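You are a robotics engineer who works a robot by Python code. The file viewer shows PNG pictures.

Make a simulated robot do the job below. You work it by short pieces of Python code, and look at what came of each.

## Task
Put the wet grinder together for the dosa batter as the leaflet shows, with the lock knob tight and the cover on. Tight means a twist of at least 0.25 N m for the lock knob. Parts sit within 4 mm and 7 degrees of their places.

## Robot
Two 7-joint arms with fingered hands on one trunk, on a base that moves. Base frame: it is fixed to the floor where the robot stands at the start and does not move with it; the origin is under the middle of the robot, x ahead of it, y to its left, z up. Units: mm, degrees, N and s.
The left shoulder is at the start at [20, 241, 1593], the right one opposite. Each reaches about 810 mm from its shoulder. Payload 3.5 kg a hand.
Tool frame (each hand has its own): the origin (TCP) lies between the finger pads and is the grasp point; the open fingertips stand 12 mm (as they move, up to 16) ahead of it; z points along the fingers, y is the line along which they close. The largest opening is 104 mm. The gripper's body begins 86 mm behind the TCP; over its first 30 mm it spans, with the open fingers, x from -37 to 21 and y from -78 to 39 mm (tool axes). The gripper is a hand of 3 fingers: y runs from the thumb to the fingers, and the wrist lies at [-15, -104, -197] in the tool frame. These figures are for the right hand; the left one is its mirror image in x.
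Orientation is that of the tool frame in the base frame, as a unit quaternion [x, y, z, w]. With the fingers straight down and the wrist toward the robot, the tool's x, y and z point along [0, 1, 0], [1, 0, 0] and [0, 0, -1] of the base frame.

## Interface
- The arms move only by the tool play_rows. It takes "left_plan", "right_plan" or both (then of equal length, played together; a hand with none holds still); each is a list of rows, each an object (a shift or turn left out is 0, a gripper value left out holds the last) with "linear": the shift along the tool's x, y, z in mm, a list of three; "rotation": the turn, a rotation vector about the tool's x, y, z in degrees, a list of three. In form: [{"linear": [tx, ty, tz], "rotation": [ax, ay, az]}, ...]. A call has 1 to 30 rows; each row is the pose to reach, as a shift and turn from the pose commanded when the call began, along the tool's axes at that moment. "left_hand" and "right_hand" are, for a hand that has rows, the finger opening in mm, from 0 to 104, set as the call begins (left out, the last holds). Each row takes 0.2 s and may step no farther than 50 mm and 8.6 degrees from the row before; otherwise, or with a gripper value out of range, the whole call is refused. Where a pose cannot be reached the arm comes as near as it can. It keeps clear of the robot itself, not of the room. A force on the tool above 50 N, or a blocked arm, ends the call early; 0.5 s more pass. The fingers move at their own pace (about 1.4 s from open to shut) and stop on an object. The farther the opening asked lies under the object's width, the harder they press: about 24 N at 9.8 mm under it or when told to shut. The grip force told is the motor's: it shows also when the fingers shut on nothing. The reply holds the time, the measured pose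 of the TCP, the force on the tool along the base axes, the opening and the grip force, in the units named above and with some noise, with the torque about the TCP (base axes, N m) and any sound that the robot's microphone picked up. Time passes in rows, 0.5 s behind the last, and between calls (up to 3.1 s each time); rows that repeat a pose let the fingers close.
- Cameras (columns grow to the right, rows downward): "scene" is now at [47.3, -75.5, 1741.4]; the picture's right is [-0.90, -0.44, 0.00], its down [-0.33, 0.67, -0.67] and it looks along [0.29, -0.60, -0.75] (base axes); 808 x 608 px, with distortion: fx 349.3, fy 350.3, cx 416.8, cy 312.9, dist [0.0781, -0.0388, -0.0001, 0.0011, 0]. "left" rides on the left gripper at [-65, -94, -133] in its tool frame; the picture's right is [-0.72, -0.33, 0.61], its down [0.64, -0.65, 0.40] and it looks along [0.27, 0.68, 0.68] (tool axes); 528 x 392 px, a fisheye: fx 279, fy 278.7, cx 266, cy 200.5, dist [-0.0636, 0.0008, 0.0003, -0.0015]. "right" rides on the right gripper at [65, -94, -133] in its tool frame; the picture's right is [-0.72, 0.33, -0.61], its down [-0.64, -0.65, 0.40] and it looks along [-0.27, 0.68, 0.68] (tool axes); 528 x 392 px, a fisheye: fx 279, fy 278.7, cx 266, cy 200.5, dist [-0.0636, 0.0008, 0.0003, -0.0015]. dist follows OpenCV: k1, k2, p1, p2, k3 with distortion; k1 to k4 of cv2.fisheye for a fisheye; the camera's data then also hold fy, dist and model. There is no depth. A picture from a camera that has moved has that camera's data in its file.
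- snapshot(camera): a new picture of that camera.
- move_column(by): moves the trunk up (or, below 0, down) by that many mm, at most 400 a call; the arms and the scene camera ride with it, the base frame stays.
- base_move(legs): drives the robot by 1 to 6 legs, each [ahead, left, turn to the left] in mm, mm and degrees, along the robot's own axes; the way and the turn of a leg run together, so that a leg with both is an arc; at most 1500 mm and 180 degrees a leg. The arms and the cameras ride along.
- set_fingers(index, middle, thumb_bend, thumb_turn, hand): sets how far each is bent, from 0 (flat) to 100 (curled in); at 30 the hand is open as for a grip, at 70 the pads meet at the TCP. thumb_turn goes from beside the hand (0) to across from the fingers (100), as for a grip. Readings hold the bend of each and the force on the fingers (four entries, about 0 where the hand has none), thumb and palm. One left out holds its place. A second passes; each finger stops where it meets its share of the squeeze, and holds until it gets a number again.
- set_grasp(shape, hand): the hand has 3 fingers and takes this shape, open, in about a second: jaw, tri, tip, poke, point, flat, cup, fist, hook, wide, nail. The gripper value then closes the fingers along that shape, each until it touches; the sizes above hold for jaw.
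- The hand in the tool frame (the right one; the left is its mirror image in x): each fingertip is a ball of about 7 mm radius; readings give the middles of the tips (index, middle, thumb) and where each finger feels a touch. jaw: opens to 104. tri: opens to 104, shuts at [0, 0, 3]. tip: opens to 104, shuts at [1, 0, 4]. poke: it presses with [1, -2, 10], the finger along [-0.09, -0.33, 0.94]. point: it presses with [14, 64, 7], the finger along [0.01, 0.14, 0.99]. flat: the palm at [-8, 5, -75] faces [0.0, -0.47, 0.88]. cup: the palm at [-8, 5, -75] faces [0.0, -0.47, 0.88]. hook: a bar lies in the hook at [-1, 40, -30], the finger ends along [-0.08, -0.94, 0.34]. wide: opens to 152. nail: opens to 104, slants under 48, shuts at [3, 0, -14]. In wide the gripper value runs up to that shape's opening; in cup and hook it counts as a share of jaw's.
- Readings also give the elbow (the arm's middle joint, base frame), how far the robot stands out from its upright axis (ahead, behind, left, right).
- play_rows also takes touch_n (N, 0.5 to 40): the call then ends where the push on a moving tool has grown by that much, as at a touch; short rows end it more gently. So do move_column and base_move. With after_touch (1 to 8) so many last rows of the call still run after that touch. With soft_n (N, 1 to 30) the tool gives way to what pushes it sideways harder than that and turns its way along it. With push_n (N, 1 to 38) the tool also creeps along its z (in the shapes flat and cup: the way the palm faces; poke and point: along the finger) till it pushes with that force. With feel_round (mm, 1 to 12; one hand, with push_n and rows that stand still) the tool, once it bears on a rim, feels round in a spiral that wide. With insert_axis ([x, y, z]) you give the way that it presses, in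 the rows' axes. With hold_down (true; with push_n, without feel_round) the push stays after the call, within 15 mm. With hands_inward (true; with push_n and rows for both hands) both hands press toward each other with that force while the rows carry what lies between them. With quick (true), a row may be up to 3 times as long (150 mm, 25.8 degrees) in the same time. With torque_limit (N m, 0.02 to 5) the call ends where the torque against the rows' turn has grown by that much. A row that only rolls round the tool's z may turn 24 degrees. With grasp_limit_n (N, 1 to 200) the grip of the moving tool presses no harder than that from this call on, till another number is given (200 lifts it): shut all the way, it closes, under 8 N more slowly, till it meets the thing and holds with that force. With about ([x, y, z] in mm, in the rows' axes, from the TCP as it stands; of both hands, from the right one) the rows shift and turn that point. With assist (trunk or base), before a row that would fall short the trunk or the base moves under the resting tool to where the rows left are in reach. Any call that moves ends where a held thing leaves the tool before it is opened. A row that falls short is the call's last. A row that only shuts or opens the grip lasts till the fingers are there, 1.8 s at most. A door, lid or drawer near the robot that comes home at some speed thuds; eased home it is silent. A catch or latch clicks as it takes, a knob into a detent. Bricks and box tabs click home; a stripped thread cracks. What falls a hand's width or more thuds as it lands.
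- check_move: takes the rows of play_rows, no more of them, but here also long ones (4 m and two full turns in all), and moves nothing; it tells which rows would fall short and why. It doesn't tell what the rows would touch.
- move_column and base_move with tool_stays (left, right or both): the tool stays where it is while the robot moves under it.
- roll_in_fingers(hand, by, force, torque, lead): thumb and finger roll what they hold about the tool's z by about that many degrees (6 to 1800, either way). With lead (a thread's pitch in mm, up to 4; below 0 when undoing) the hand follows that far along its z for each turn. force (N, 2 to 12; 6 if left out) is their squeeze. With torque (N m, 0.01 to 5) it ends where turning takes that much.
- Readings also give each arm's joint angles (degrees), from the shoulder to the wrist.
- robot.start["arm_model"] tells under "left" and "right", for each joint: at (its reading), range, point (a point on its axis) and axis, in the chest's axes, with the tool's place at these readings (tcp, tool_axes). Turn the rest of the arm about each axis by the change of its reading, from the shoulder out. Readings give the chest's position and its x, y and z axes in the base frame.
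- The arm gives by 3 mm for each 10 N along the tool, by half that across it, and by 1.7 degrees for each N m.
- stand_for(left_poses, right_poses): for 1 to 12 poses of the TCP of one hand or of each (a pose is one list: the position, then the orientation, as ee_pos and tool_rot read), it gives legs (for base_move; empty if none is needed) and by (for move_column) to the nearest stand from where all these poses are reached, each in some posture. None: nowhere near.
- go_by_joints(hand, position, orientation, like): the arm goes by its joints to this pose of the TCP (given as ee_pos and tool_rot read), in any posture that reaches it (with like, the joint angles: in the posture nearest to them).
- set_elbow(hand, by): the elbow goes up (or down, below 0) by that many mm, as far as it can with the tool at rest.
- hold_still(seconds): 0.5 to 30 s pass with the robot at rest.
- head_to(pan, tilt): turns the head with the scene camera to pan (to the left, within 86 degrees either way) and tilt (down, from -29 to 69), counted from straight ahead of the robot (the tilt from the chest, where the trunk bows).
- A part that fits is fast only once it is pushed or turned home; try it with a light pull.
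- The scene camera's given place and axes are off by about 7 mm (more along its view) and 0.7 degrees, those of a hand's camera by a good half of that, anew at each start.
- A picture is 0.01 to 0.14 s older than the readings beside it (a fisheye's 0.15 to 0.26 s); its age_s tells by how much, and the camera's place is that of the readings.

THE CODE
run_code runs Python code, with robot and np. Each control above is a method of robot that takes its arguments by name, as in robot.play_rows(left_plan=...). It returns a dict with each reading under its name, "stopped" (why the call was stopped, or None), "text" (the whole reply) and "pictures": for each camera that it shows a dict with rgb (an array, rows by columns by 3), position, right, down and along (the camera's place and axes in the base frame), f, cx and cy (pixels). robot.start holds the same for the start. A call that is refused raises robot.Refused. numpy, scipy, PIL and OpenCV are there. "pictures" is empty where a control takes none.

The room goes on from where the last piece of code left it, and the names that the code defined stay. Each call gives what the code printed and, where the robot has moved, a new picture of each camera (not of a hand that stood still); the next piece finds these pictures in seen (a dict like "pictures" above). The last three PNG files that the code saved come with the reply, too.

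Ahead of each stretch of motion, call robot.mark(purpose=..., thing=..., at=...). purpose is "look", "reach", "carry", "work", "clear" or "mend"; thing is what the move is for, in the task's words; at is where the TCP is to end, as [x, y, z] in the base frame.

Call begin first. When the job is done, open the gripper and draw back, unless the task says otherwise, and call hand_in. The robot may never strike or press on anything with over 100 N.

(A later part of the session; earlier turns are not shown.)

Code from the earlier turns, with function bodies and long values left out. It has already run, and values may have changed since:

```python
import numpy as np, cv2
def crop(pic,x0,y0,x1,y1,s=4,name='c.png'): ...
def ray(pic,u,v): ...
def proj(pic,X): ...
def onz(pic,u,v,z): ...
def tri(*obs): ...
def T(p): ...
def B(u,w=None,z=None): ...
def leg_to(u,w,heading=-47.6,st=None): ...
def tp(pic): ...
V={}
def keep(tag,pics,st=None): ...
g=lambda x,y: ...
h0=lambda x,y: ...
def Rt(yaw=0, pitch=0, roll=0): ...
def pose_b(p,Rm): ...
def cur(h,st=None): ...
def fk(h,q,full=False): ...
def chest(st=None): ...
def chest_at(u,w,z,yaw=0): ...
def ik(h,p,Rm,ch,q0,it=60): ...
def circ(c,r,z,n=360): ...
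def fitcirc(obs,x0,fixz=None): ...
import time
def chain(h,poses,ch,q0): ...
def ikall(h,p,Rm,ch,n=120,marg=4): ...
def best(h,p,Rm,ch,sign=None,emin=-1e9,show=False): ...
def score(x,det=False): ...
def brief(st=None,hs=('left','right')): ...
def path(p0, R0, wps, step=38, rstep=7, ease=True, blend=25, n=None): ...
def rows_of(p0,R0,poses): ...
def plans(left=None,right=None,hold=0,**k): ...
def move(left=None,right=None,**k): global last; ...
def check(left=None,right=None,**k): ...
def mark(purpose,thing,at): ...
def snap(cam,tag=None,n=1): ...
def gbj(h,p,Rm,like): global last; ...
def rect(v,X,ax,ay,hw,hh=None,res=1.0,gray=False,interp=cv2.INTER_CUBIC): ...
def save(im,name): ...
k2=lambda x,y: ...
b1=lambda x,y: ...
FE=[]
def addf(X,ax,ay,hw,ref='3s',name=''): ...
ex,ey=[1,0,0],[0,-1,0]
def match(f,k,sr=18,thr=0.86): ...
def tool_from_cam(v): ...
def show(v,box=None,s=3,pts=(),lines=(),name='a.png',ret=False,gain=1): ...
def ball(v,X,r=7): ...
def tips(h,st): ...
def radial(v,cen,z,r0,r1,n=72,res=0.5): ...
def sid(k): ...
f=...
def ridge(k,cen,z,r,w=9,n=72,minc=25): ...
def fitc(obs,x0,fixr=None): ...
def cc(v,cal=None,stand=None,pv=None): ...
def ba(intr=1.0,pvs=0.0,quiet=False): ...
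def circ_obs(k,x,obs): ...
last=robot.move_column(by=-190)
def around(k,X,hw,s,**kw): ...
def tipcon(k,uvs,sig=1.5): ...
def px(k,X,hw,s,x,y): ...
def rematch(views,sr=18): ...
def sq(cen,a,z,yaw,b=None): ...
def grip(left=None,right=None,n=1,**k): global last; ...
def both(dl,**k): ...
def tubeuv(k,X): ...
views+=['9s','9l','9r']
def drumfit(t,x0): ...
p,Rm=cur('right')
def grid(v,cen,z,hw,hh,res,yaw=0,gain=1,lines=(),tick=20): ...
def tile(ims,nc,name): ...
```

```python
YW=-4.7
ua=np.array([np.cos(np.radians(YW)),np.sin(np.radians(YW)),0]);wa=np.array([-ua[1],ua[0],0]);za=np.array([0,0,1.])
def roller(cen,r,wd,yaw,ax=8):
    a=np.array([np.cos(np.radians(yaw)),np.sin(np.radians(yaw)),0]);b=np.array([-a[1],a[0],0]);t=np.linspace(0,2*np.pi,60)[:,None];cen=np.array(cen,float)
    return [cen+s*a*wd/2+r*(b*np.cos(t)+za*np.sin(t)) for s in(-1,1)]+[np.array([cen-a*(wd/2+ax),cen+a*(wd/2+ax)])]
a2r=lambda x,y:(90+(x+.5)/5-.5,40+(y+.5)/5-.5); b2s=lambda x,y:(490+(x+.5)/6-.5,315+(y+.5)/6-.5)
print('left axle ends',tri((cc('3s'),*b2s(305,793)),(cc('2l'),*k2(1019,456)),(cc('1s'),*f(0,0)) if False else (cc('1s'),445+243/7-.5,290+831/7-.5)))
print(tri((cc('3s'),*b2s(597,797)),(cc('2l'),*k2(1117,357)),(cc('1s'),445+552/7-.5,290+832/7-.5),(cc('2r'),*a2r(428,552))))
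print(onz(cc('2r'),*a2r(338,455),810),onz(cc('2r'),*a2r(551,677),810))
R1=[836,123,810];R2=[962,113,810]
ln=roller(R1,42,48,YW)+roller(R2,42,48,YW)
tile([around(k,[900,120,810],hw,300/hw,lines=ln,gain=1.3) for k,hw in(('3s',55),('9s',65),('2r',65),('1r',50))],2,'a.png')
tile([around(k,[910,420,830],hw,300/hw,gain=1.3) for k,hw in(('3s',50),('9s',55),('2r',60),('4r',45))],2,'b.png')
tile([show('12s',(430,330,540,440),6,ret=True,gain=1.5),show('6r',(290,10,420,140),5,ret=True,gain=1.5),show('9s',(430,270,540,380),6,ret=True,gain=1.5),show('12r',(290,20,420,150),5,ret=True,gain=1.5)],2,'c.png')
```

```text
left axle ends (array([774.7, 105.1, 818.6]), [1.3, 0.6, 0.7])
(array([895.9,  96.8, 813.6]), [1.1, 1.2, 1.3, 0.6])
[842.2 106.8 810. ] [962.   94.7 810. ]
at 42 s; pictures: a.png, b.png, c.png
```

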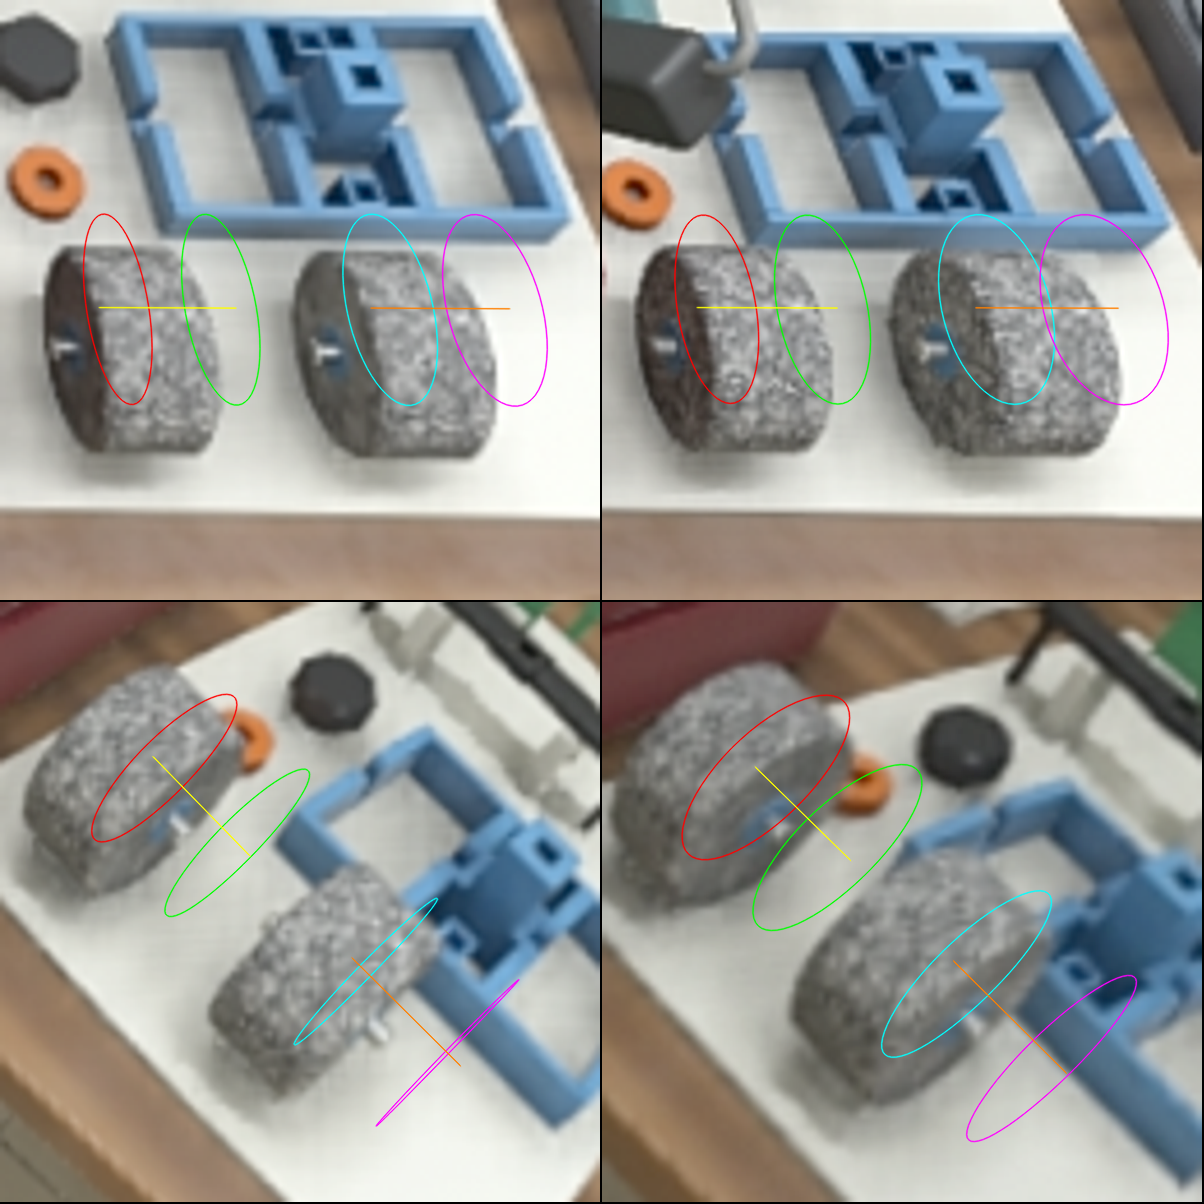

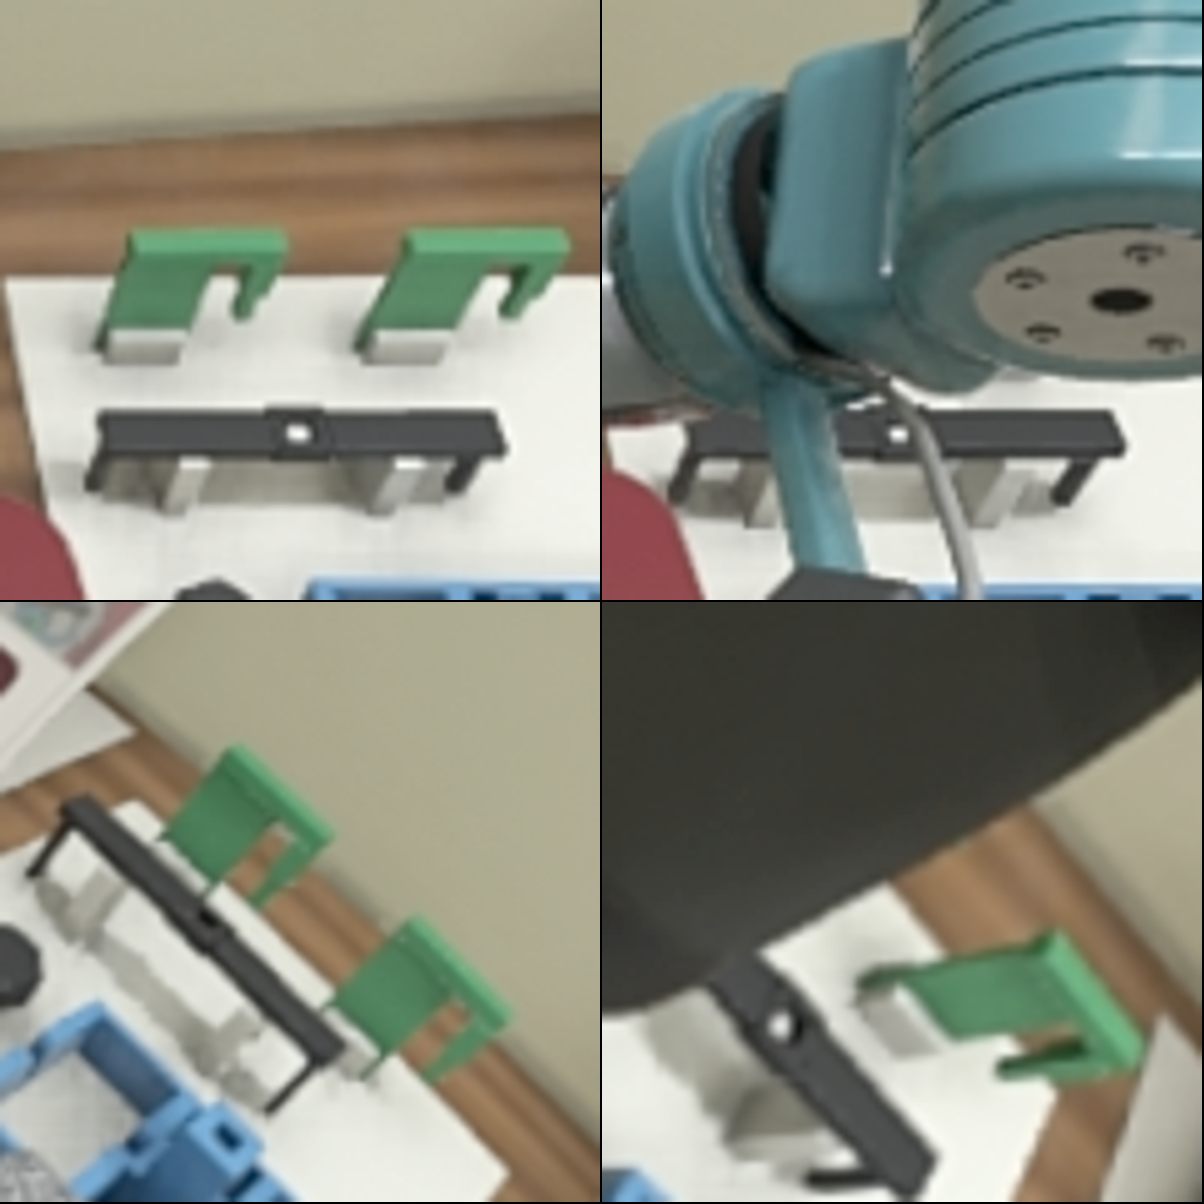

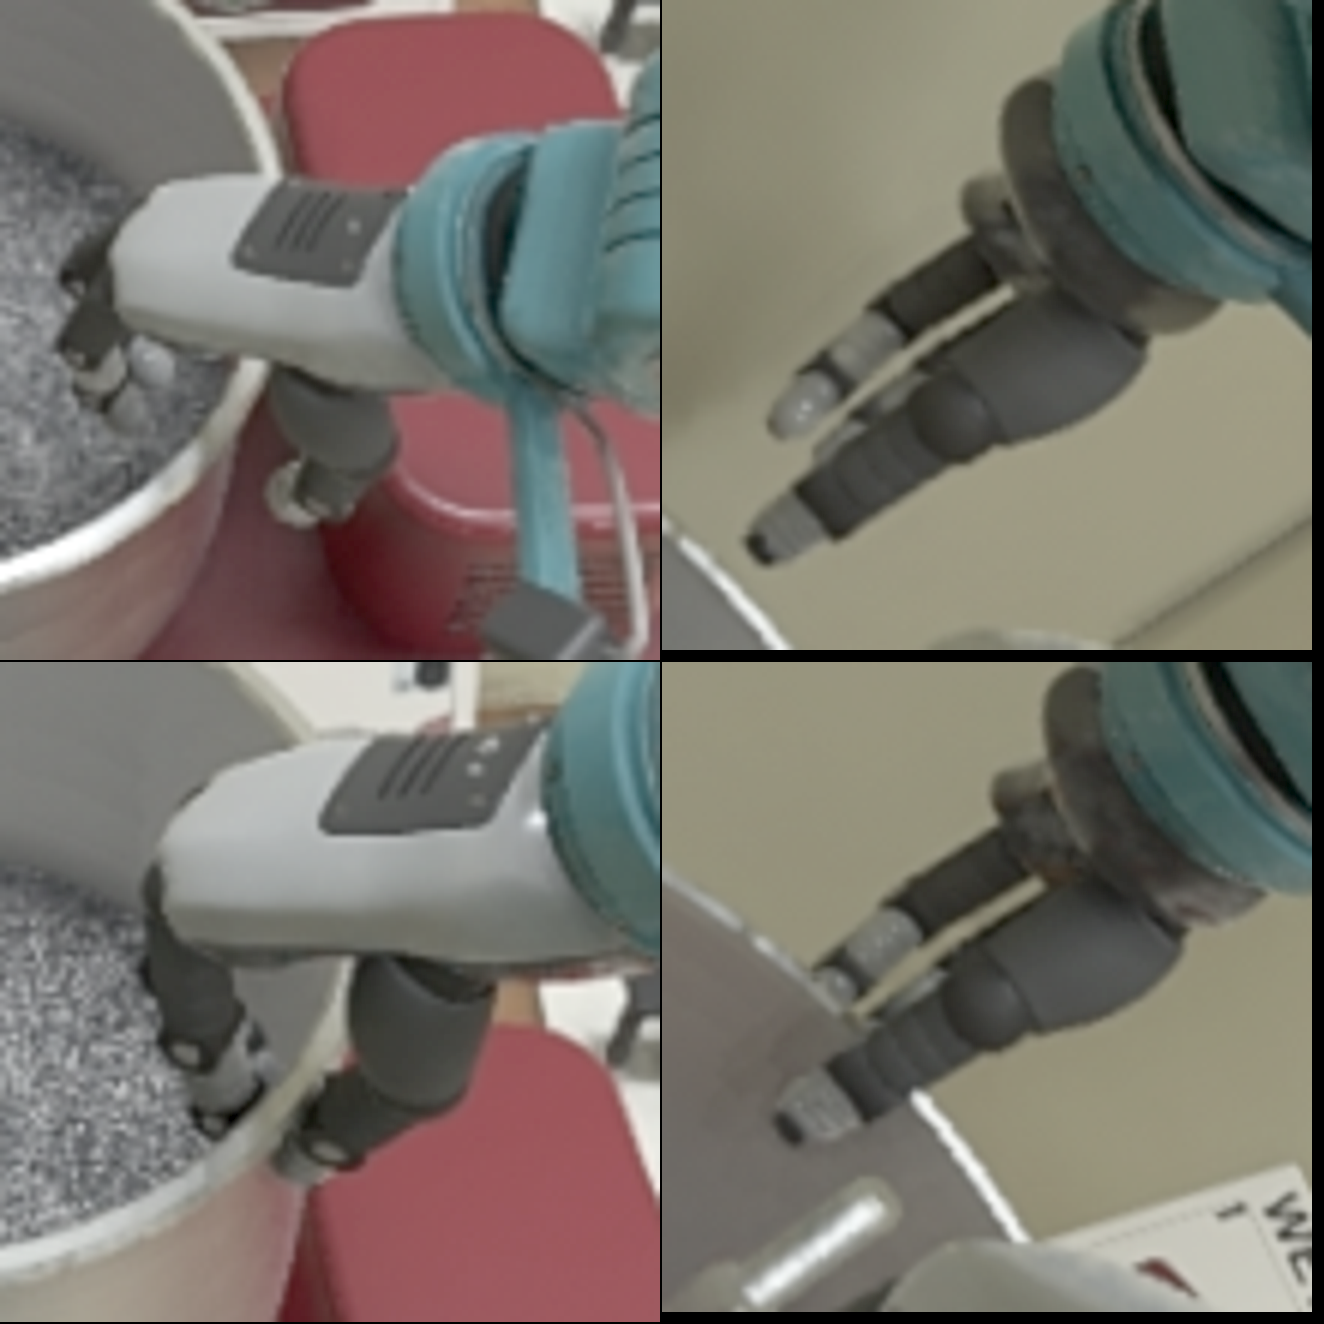

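```python
def toolview(k,x0,cen=(-5,-45),hw=85,hh=65,res=0.3,gain=1.8,src=None):
    v=cc(k); p,Rm=tool_from_cam(V[src or k])
    X=p+Rm@np.array([x0,cen[0],cen[1]]); im=np.clip(rect(v,X,Rm[:,1],Rm[:,2],hw,hh,res),0,255)
    im=(255*(im/255.)**(1/gain)).astype(np.uint8).copy()
    for t in range(-80,81,20):
        x=int((t-cen[0]+hw)/res); cv2.line(im,(x,0),(x,im.shape[0]),(255,0,0),1); cv2.putText(im,str(t),(x+2,12),0,0.4,(255,255,0),1)
    for t in range(-100,21,20):
        y_=int((t-cen[1]+hh)/res); cv2.line(im,(0,y_),(im.shape[1],y_),(255,0,0),1); cv2.putText(im,str(t),(2,y_-2),0,0.4,(255,255,0),1)
    return im
tile([toolview('5r',8),toolview('5r',0),toolview('4r',8),toolview('4r',0),toolview('12s',4,src='12r'),toolview('9s',4,src='9r')],2,'a.png')
print(V['5r']['st']['right_fingertips'],V['5r']['st']['right_bend'])
```

```text
[[6.1, 32.1, 3.9], [-11.2, 31.8, 4.2], [0.0, -33.6, 3.2]] [51.0, 51.0, 51.0, 100.0]
at 42 s; pictures: a.png
```

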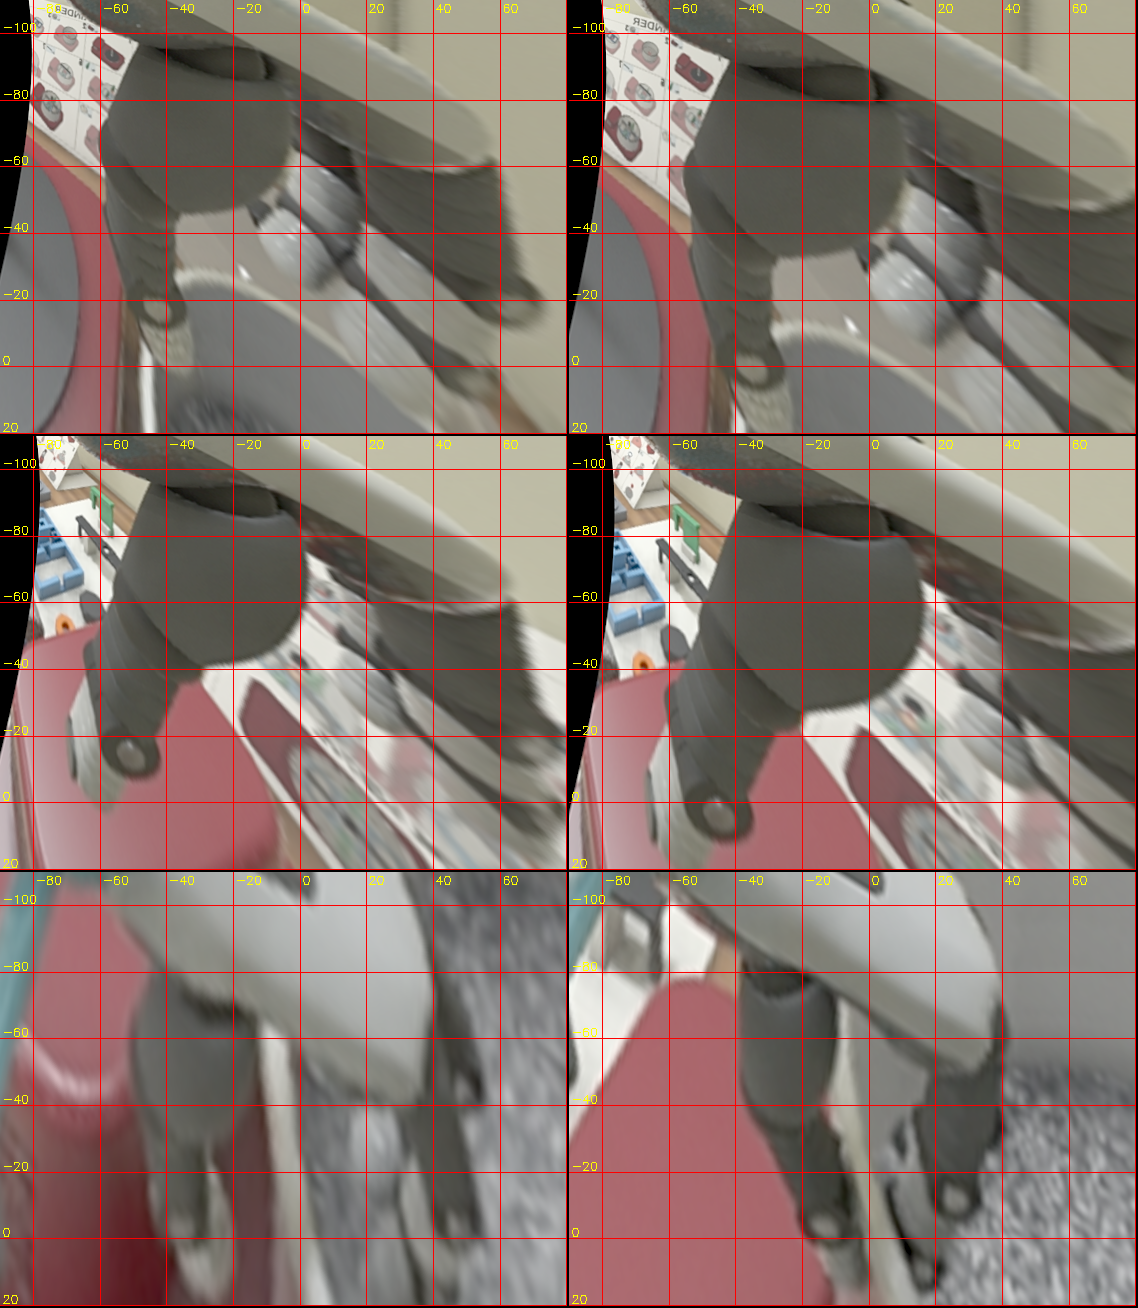

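```python
tile([show('12r',(200,130,380,340),3.2,ret=True,gain=2),show('9r',(200,130,380,340),3.2,ret=True,gain=2),show('12s',(432,355,502,425),8.5,ret=True,gain=2),show('9s',(445,295,515,365),8.5,ret=True,gain=2)],2,'a.png')
tile([show('5r',(200,130,380,340),3.2,ret=True,gain=2),show('4r',(190,130,370,370),3,ret=True,gain=2)],2,'b.png')
print(V['12r']['st']['right_fingertips'],V['12r']['st']['right_bend'],V['9r']['st']['right_bend'])
```

```text
[[6.4, 26.9, 4.2], [-10.3, 26.7, 4.2], [0.4, -27.9, 3.0]] [55.0, 54.0, 56.0, 100.0] [70.0, 70.0, 71.0, 100.0]
at 42 s; pictures: a.png, b.png
```

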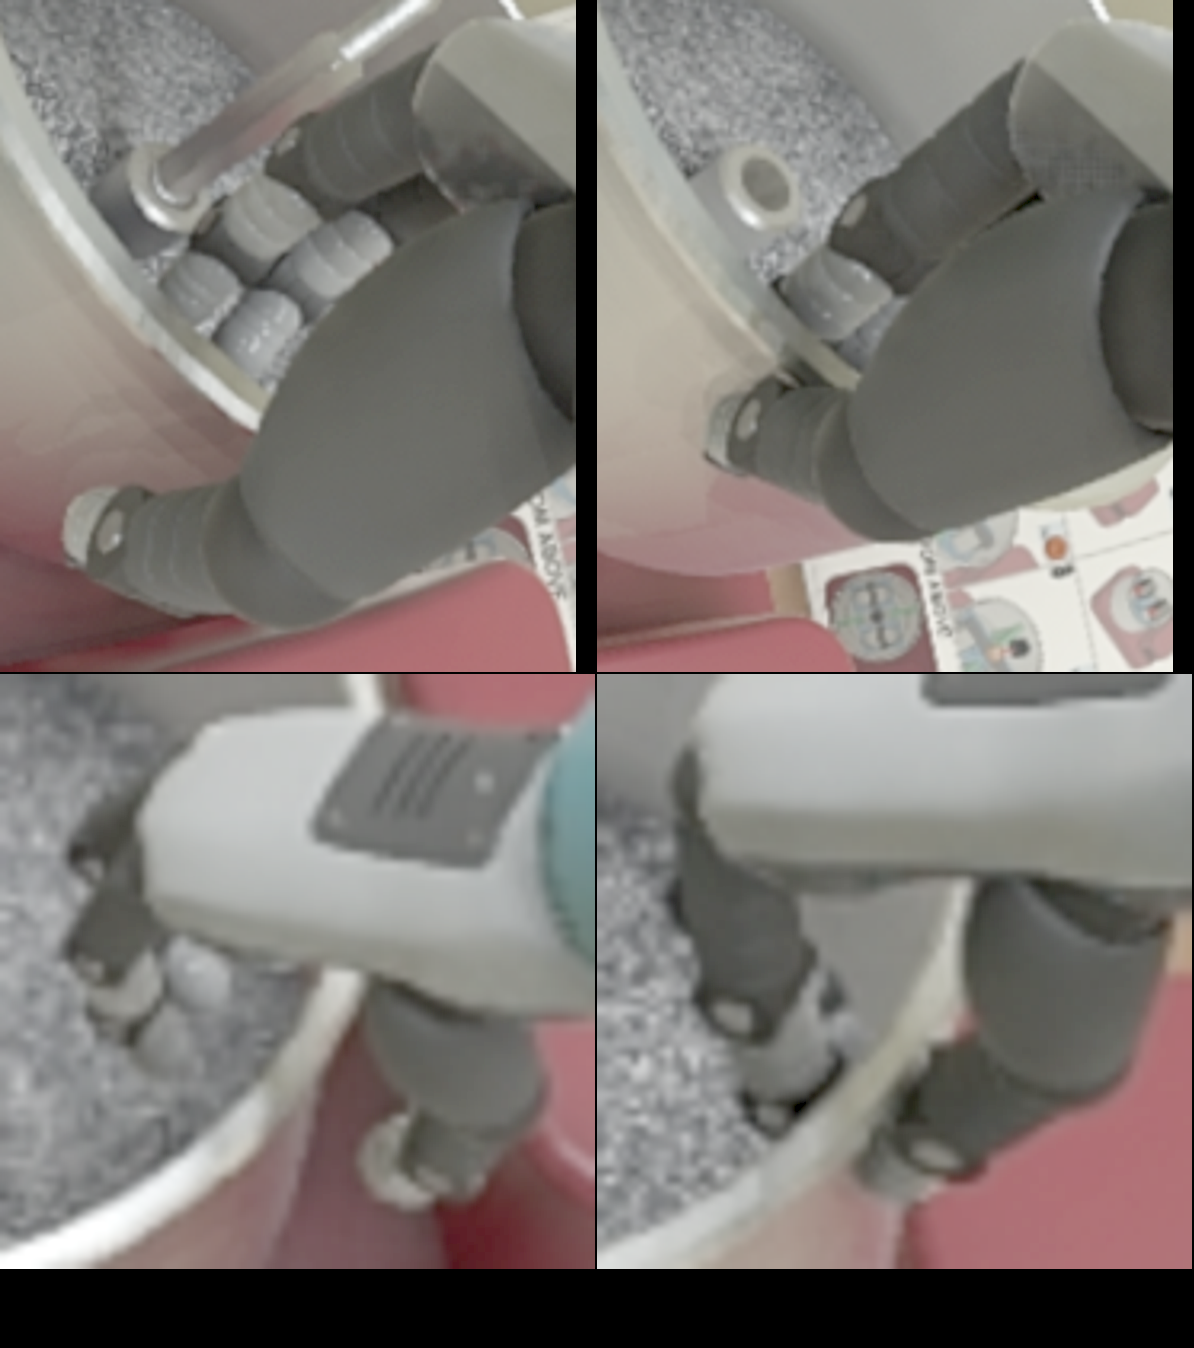

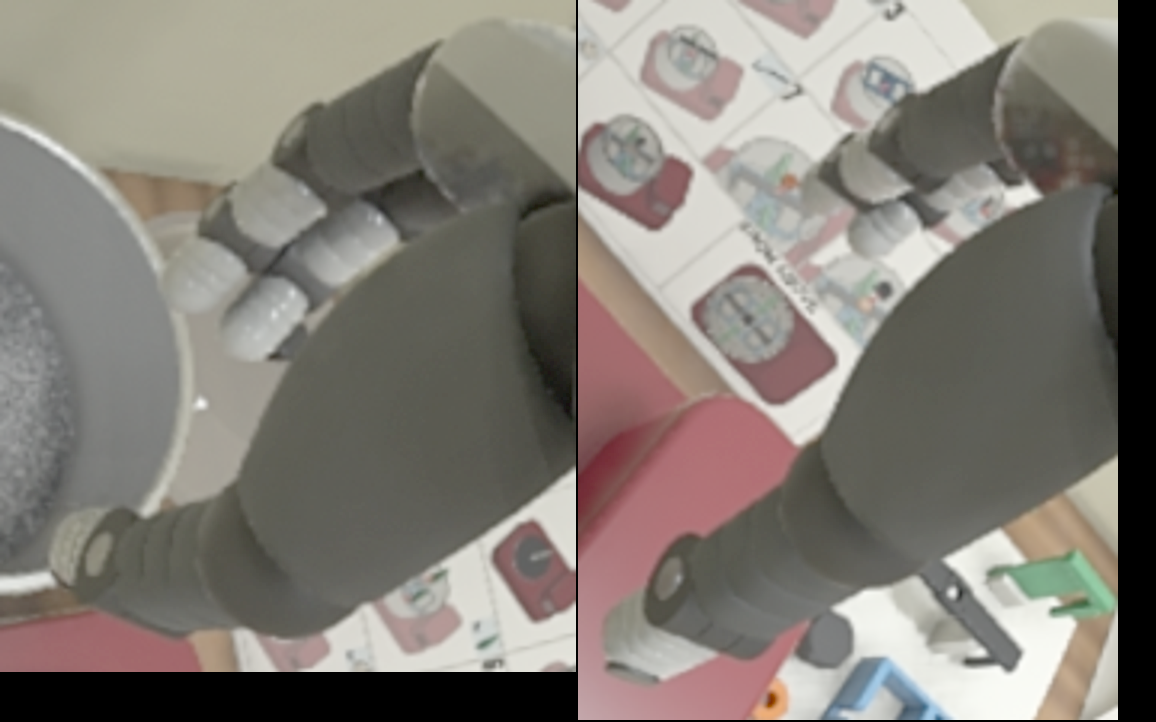

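```python
def cp_(box,s,ox=0,oy=0): return lambda x,y:(box[0]+(x-ox+.5)/s-.5,box[1]+(y-oy+.5)/s-.5)
A=cp_((200,130),3.2);Bq=cp_((200,130),3.2,597);Cq=cp_((432,355),8.5,0,674);Dq=cp_((445,295),8.5,597,674)
def intool(k,X): p,Rm=tool_from_cam(V[k]); return Rm.T@(np.array(X)-p)
for nm,o1,o2 in[('PIP39',('12r',A(288,140)),('12s',Cq(90,968))),('IP39',('12r',A(110,527)),('12s',Cq(430,1176))),('PIP0',('9r',Bq(855,211)),('9s',Dq(735,1017))),('IP0',('9r',Bq(748,420)),('9s',Dq(935,1157)))]:
    X,er=tri((cc(o1[0]),*o1[1]),(cc(o2[0]),*o2[1])); print(nm,intool(o1[0],X),er)
def onx(k,uv,x0):
    o,d=ray(cc(k),*uv);p,Rm=tool_from_cam(V[k]);o=Rm.T@(o-p);d=Rm.T@d;return o+d*(x0-o[0])/d[0]
print('PIP49',[onx('5r',A(293,133),x_) for x_ in(18,20,22)],'IP49',[onx('5r',A(100,550),x_) for x_ in(9,11)])
E_=cp_((190,130),3,578);print('PIP104',[onx('4r',E_(884,128),x_) for x_ in(18,20,22)],'IP104',[onx('4r',E_(667,580),x_) for x_ in(9,11)])
```

```text
PIP39 [ 17.6  40.  -33.4] [0.7, 0.7]
IP39 [  9.  -36.1 -15.6] [0.5, 0.5]
PIP0 [ 17.7  19.2 -33.3] [0.9, 0.9]
IP0 [ 10.9 -15.3 -14.5] [0.8, 0.8]
PIP49 [array([ 18. ,  33.4, -39.8]), array([ 20. ,  27.5, -44.2]), array([ 22. ,  21.5, -48.5])] IP49 [array([  9. , -43.2, -19.7]), array([ 11. , -45.1, -24.1])]
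PIP104 [array([ 18. ,  37.1, -38.5]), array([ 20. ,  31.1, -42.9]), array([ 22. ,  25.1, -47.3])] IP104 [array([  9. , -52. , -16.2]), array([ 11. , -53.5, -20.7])]
at 42 s; pictures: none, as the robot has not moved
```

```python
S0=np.array([454.2,174.])
TASK={
 'frame':[('right',[([963,218,822],Rt(y0+YW)),([963,218,960],Rt(y0+YW)),([*S0,1070],Rt(y0)),([*S0,946],Rt(y0))]) for y0 in(0,90)],
 'rollR':[('right',[([928,94,852],Rt(90+YW,6)),([928,94,1000],Rt(90+YW,6)),([513,174,1080],Rt(90,6)),([513,174,943],Rt(90,6))])],
 'rollL':[('left',[([808,103,852],Rt(-90+YW,6)),([808,103,1050],Rt(-90+YW,6)),([395,174,1080],Rt(-90,6)),([395,174,943],Rt(-90,6))])]+[('right',[([808,103,852],Rt(-90+YW,6,ro)),([808,103,1050],Rt(-90+YW,6,ro)),([395,174,1080],Rt(-90,6,ro)),([395,174,943],Rt(-90,6,ro))]) for ro in(0,20)],
 'wipN':[('right',[([965,428,862],Rt(YW,0,ro)),([965,428,950],Rt(YW,0,ro)),([454,105,1095],Rt(90,0,ro)),([454,105,960],Rt(90,0,ro))]) for ro in(0,-20)],
 'wipF':[('right',[([840,438,862],Rt(YW,0,ro)),([840,438,950],Rt(YW,0,ro)),([454,240,1095],Rt(-90,0,ro)),([454,240,960],Rt(-90,0,ro))]) for ro in(0,20,40)],
 'bar':[('right',[([900,365,815],Rt(YW)),([480,174,1070],Rt(0)),([480,174,968],Rt(0))])],
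 'washer':[('right',[([812,205,774],Rt(y0)),([*S0,1015],Rt(y0)),([*S0,975],Rt(y0))]) for y0 in(0,45)],
}
def ev(st,det=False):
    ch=chest_at(*st); out={}
    for n_,alts in TASK.items():
        out[n_]=[[ (lambda b:b[2] if b else -9)(best(h,p,Rm,ch,-1)) for p,Rm in ps] for h,ps in alts]
    return out
for st in[(620,-230,1340,0),(620,-200,1270,0),(560,-200,1270,0),(600,-220,1300,-15),(560,-220,1300,-15),(680,-200,1270,10)]:
    print(st)
    for k,v in ev(st).items(): print('  ',k,v)
```

```text
(620, -230, 1340, 0)
   frame [[59, 36, 7, 5], [23, 48, 20, 16]]
   rollR [[57, 38, 35, 31]]
   rollL [[14, 23, 45, 55], [-9, -9, -9, -9], [16, 9, -9, -9]]
   wipN [[-9, 25, 24, 22], [-9, 27, 24, 24]]
   wipF [[-9, 27, -9, -9], [-9, 22, -9, -9], [-9, -9, -9, -9]]
   bar [[29, 12, 11]]
   washer [[57, 7, 6], [60, 20, 19]]
(620, -200, 1270, 0)
   frame [[39, 22, 6, 7], [51, 47, 23, 21]]
   rollR [[42, 26, 38, 36]]
   rollL [[21, 24, 35, 42], [6, -9, -9, -9], [13, -9, -9, -9]]
   wipN [[44, 59, 24, 24], [45, 55, 23, 24]]
   wipF [[44, 51, -9, -9], [43, 58, -9, -9], [22, 51, -9, -9]]
   bar [[61, 11, 12]]
   washer [[42, 7, 7], [51, 20, 20]]
(560, -200, 1270, 0)
   frame [[45, 28, 18, 18], [46, 41, 34, 33]]
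   rollR [[50, 35, 40, 47]]
   rollL [[8, 12, 32, 39], [4, -9, -9, -9], [12, -9, -9, -9]]
   wipN [[32, 51, 36, 35], [40, 56, 23, 28]]
   wipF [[44, 57, -9, -9], [36, 55, -9, -9], [-9, 42, -9, -9]]
   bar [[63, 20, 22]]
   washer [[42, 18, 18], [54, 32, 32]]
(600, -220, 1300, -15)
   frame [[64, 46, -9, -9], [-9, 38, 5, -9]]
   rollR [[51, 46, 20, 17]]
   rollL [[32, 37, 25, 35], [6, -9, -9, -9], [11, -9, -9, -9]]
   wipN [[-9, -9, 11, 11], [-9, -9, 14, 15]]
   wipF [[-9, -9, -9, -9], [-9, -9, -9, -9], [-9, -9, -9, -9]]
   bar [[-9, -9, -9]]
   washer [[47, -9, -9], [48, 8, 8]]
(560, -220, 1300, -15)
   frame [[66, 50, -9, 4], [-9, 28, 13, 10]]
   rollR [[47, 42, 27, 24]]
   rollL [[24, 29, 23, 33], [7, -9, -9, -9], [14, -9, -9, -9]]
   wipN [[-9, -9, 19, 18], [-9, -9, 21, 22]]
   wipF [[-9, -9, -9, -9], [-9, -9, -9, -9], [-9, -9, -9, -9]]
   bar [[-9, 9, 9]]
   washer [[52, 4, 4], [51, 16, 15]]
(680, -200, 1270, 10)
   frame [[29, 10, 5, 4], [59, 42, 24, 22]]
   rollR [[29, 12, 39, 37]]
   rollL [[22, 24, 39, 47], [14, -9, -9, -9], [15, -9, -9, -9]]
   wipN [[67, 63, 24, 23], [55, 49, 21, 21]]
   wipF [[56, 56, -9, -9], [63, 66, -9, -9], [56, 70, -9, -9]]
   bar [[62, 10, 10]]
   washer [[37, 5, 5], [42, 20, 19]]
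at 42 s; pictures: none, as the robot has not moved
```

```python
pl,Rl=cur('left');pr,Rr_=cur('right')
PARK=([235,225,1000],Rt(-35,10))
for st in[(431,-275,1401,0),(600,-210,1401,0),(600,-210,1280,0),(440,-210,1280,0)]: print(best('left',*PARK,chest_at(*st),-1))
Lw=[(pl+[0,0,55],Rl),([290,240,1040],Rt(10,5)),PARK]
Rw=[(pr+[0,0,60],Rr_),([670,120,1035],Rt(68)),([793,150,1025],Rt(90+YW))]
r=check(left=Lw,right=Rw,step=30,blend=15)
if 'every row is in reach' in r['text']:
    mark('clear','drum',[793,150,1025])
    move(left=Lw,right=Rw,step=30,blend=15); print(last['stands out'])
    for cam in('scene','left','right'): snap(cam,'13'+cam[0],4); sid('13'+cam[0])
```

```text
(array([ 19.,  29., -24.,  93.,  46., -53., -15.]), array([  52., -142., 1156.]), 51)
(array([  2.,  34.,   9.,  93.,  66., -64., -45.]), array([ 186., -155., 1155.]), 51)
(array([  7.,  42.,  12., 107.,  69., -76., -29.]), array([ 152., -136., 1066.]), 37)
(array([ 13.,  11.,   4., 122.,  37., -93., -22.]), array([139., -95., 999.]), 22)
16 rows: every row is in reach
left fingertips at the last pose, as now bent (base frame): [[656.0, -687.0, 994.0], [673.0, -685.0, 994.0], [655.0, -632.0, 986.0]]
right fingertips at the last pose, as now bent (base frame): [[213.0, -958.0, 1015.0], [223.0, -972.0, 1015.0], [173.0, -997.0, 1016.0]]
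STOPPED: stopped in row 12 (left hand): the arm was blocked (forearm on something outside); the commanded pose is now the measured one
left p [ 276.6  238.4 1023.3] ypr [-1.5  6.4  0.1] F [ 0.  -0.4 -1.3] Tq [-0.01, -0.01, 0.0] w 39.1 g 0.1 ff [0.0, 0.0, 0.0, 0.0, 0.1, 0.1] elb [  33.  -26. 1288.] q [64.0, 37.0, -91.0, 98.0, 21.0, -60.0, 80.0]
right p [ 688.9  125.9 1028.1] ypr [71.4 -0.1  0.4] F [-0.1 -0.  -0.5] Tq [0.01, 0.0, 0.01] w 39.5 g 0.0 ff [0.1, 0.1, 0.0, 0.1, 0.0, 0.0] elb [ 925. -121. 1315.] q [54.0, 62.0, -75.0, 98.0, 100.0, -46.0, -51.0]
  | left joints allow a turn about the tool's z of: [40.0, -130.0]
  | right joints allow a turn about the tool's z of: [180.0, -150.0]
  | the left forearm leant on something, up to 21 N
  | stops so far: 1
  | stopped in row 12 (left hand): the arm was blocked (forearm on something outside); the commanded pose is now the measured one
[581.0, 240.0, 464.0, 564.0]
at 44 s; pictures: scene, right, left
```

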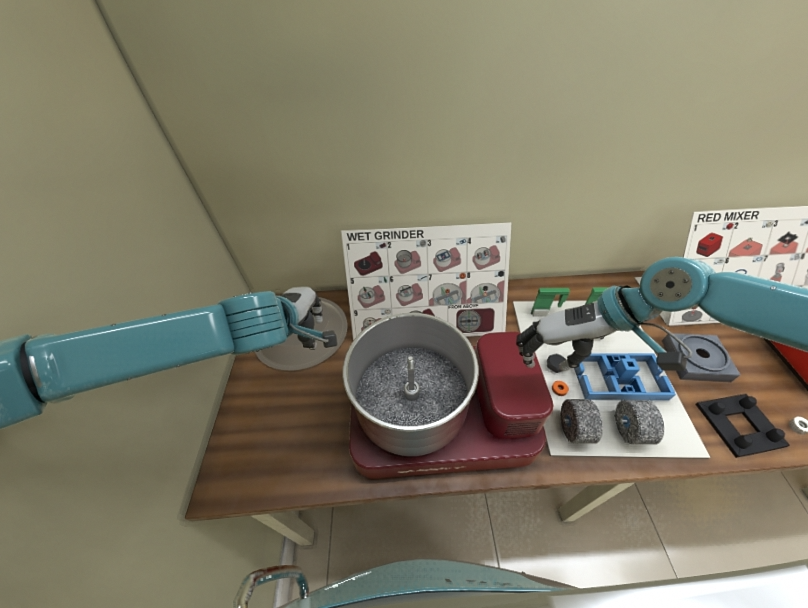

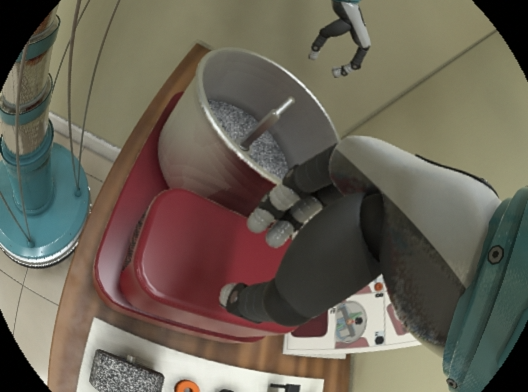

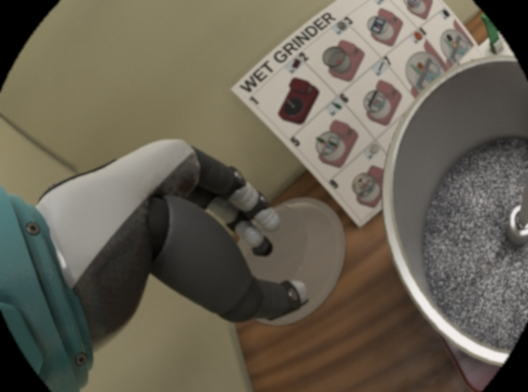

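```python
mark('mend','left elbow off the wall',cur('left')[0])
last=robot.set_elbow(hand='left',by=-150); brief(); print(last['stands out'])
```

```text
STOPPED: stopped (left hand): the arm was blocked; the commanded pose is now the measured one
left p [ 280.4  238.5 1023. ] ypr [-1.6  6.3 -0. ] F [-0.5 -0.2 -0.7] Tq [0.0, 0.0, -0.03] w 39.1 g 0.1 ff [0.0, 0.0, 0.0, 0.1, 0.0, 0.0] elb [  31.  -36. 1273.] q [59.0, 37.0, -85.0, 98.0, 20.0, -62.0, 75.0]
right p [ 690.2  126.8 1028. ] ypr [71.4 -0.1  0.4] F [ 0.7 -0.5 -0.8] Tq [0.01, -0.03, 0.0] w 39.5 g 0.1 ff [0.0, 0.0, 0.1, 0.0, 0.1, 0.0] elb [ 927. -120. 1315.] q [54.0, 62.0, -75.0, 98.0, 99.0, -46.0, -51.0]
  | left hand out of reach, approached as far as the arm can: row 1
  | the left forearm leant on something, up to 20 N
  | stops so far: 2
  | stopped (left hand): the arm was blocked; the commanded pose is now the measured one
[581.0, 240.0, 464.0, 565.0]
at 45 s; pictures: scene
```

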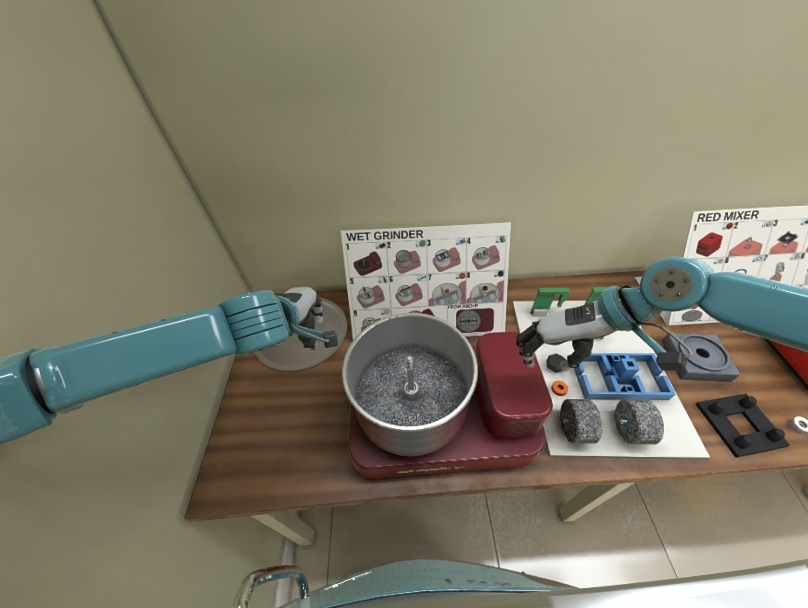

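```python
lg=leg_to(600,-225); print(lg)
mark('mend','left elbow off the wall',[448,298,1023])
last=robot.base_move(legs=[lg]); brief(); print(chest(),last['stands out'],T(last['robot x, y, heading'][:2]))
```

```text
[60.2674265246646, -167.94124575781746, 0.29999999999999405]
left p [ 441.6  300.1 1023.2] ypr [-1.1  6.2 -0. ] F [ 0.   0.6 -0.1] Tq [0.0, -0.01, -0.02] w 39.1 g 0.0 ff [0.0, 0.1, 0.0, 0.0, 0.0, 0.0] elb [ 196.   24. 1272.] q [59.0, 37.0, -85.0, 98.0, 20.0, -62.0, 75.0]
right p [ 854.8  189.3 1025.8] ypr [71.7 -0.1  0.4] F [ 0.9  0.1 -0.3] Tq [0.01, 0.01, 0.05] w 39.5 g 0.0 ff [0.0, 0.0, 0.0, 0.1, 0.0, 0.0] elb [1093.  -58. 1313.] q [54.0, 62.0, -75.0, 98.0, 99.0, -46.0, -51.0]
  | the left forearm leant on something, up to 11 N
  | stops so far: 2
(array([ 598.6, -213.9, 1408.6]), array([[-0., -1.,  0.],
       [ 1., -0.,  0.],
       [-0.,  0.,  1.]])) [582.0, 240.0, 465.0, 564.0] [ 597.5 -220.7]
at 47 s; pictures: scene, right, left
```

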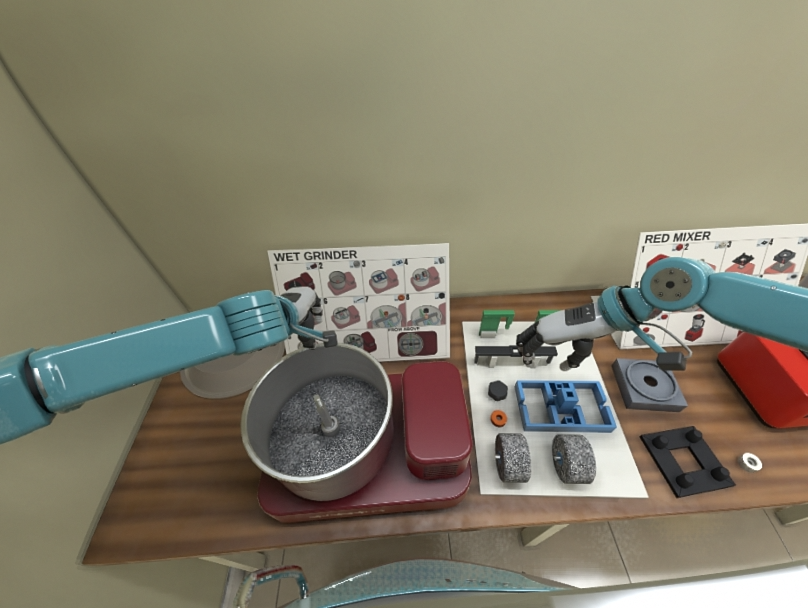

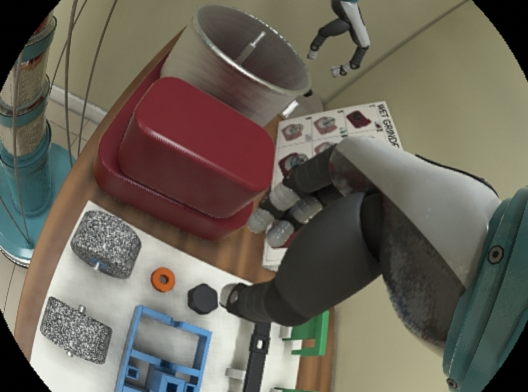

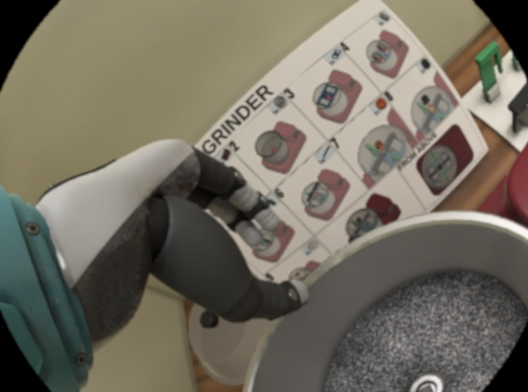

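```python
CURSTAND=3
for cam in('scene','left','right'): snap(cam,'14'+cam[0],8); sid('14'+cam[0])
views+=['13s','13l','13r','14s','14l','14r']
addf([963,218,837],ex,ey,17,ref='14s',name='tower2'); FE[-1]['uv']=np.array([565.5,392.])
addf(onz(cc('14s'),498.5,417.5,775),ex,ey,19,ref='14s',name='washer2')
addf(onz(cc('14s'),498,388.5,792),ex,ey,24,ref='14s',name='knob')
for uv in[(481,492),(647,497),(463,322)]: addf(onz(cc('14s'),*uv,768),ex,ey,16,ref='14s',name='sheet2')
rematch(views,8);t0=time.time();ba(0,1.0);print(time.time()-t0)
for f in FE:
    if f['name']!='leaf': print(f['name'],f['X'],list(f['obs']))
lf=np.array([f['X'] for f in FE if f['name']=='leaf']);LC=lf.mean(0);_,_,vt=np.linalg.svd(lf-LC);ln_=vt[2]*np.sign(vt[2][2]);la=np.array([1,0,0.]);la-=ln_*(la@ln_);la/=np.linalg.norm(la);lb=np.cross(la,ln_);print(lb)
def sharp(im,s,a): 
    im=im.astype(np.float32);return im+a*(im-cv2.GaussianBlur(im,(0,0),s))
save(sharp(rect(cc('14l'),LC+la*40,la,lb,175,150,0.28),7,1.2),'a.png')
save(np.hstack([sharp(rect(cc(k),LC+la*115+lb*95,la,lb,70,55,0.25),6,0.8) for k in('12r','13r')]),'b.png')
```

```text
cost 199.5 {'0r': 0.18, '0s': 0.08, '13l': 0.27, '13r': 0.44, '13s': 0.19, '14l': 0.08, '14r': 0.14, '14s': 0.09, '1l': 0.14, '1r': 0.14, '1s': 0.08, '2l': 0.13, '2r': 0.1, '3l': 0.07, '3s': 0.07, '4r': 0.11, '5l': 0.06, '5r': 0.11, '5s': 0.07, '6l': 0.03, '6r': 0.37, '6s': 0.15, '9l': 0.2, '9r': 0.19, '9s': 0.09, 'c03s': 0.13, 'c01s': 0.13, 'c00s': 0.08, 'c04r': 0.1, 'c03l': 0.17, 'c05l': 0.08, 'c05r': 0.26, 'c06s': 0.22, 'c06r': 0.17, 'c06l': 0.27}
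scene [2.6, 1.85, 5.25, 0.01, -0.44, 0.46, -0.0, 0.0, 0.0, -0.0] +- [1.2, 1.3, 1.3, 0.1, 0.1, 0.1, 0.0, 0.0, 0.0, 0.0]
left [-0.1, -1.6, 0.49, -0.17, -0.06, 0.36, -0.0, 0.0, 0.0, 0.0] +- [0.9, 0.8, 1.1, 0.1, 0.1, 0.1, 0.0, 0.0, 0.0, 0.0]
right [4.08, 0.9, 5.85, 0.47, -0.01, 0.05, 0.0, 0.0, 0.0, -0.0] +- [1.0, 0.8, 1.2, 0.1, 0.1, 0.1, 0.0, 0.0, 0.0, 0.0]
{0: [-0.5, 0.7, 0.02], 1: [0.32, 0.67, 0.03], 2: [0.09, 0.01, 0.0]} [array([176.2, 171.1, 123.5, 896.9])]
17.261939764022827
sheet [776.8 495.2 768.5] ['3s', '0s', '1s', '2l', '2r', '5s', '1l', '6s', '9r', '13s', '13r', '14s']
sheet [1103.2  466.4  767.1] ['3s', '1s', '1l', '2l', '1r', '2r', '4r', '5s', '6s']
sheet [1063.6   27.   765.8] ['3s', '1s', '1l', '1r', '2r', '9s', '13s', '14s']
sheet [736.3  57.  767.3] ['3s', '1s', '0r', '1l', '2l', '1r', '2r', '9s', '13s', '13r', '14s', '14r']
washer [813.7 204.3 773.2] ['3s', '1s', '9s', '13s', '14s']
tube [176.  171.6 807.6] ['3l', '1s', '3s', '5r', '5l']
lidknob [169.5 440.5 835. ] ['3s']
tower [964.4 219.4 834.1] ['3s', '1s', '5s', '6s', '9s', '13s', '14s']
mixwasher [1302.8   70.1  774.2] ['3s', '1s', '1r', '5s', '14s']
backcorner [ -5.4 607.1 759.1] ['3l', '0s', '1s', '3s', '4r', '5s', '5l', '6s', '6l', '9s', '9l']
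shafttip [ 454.2  173.8 1002.4] ['3s', '4r', '2l', '0s', '1s']
tower2 [955.9 222.4 837.3] ['14s', '1s', '3s', '5s']
washer2 [813.2 202.3 776.4] ['14s', '1s', '3s', '1l', '9s', '13s']
knob [825.4 266.3 790.4] ['14s', '1s', '3s', '0r', '1l', '2l', '5s', '6s', '13s']
sheet2 [742.6  56.5 767.8] ['14s', '1s', '3s', '0r', '1r', '2r', '1l', '2l', '9s', '13s', '13r', '14r']
sheet2 [1065.6   25.1  765.8] ['14s', '1s', '3s', '1r', '2r', '1l', '9s', '13s']
sheet2 [783.1 491.6 767.5] ['14s', '0s', '1s', '3s', '1r', '2r', '1l', '2l', '5s', '6s', '9r', '13s', '13r']
[ 0.  -0.5 -0.9]
at 47 s; pictures: a.png, b.png
```

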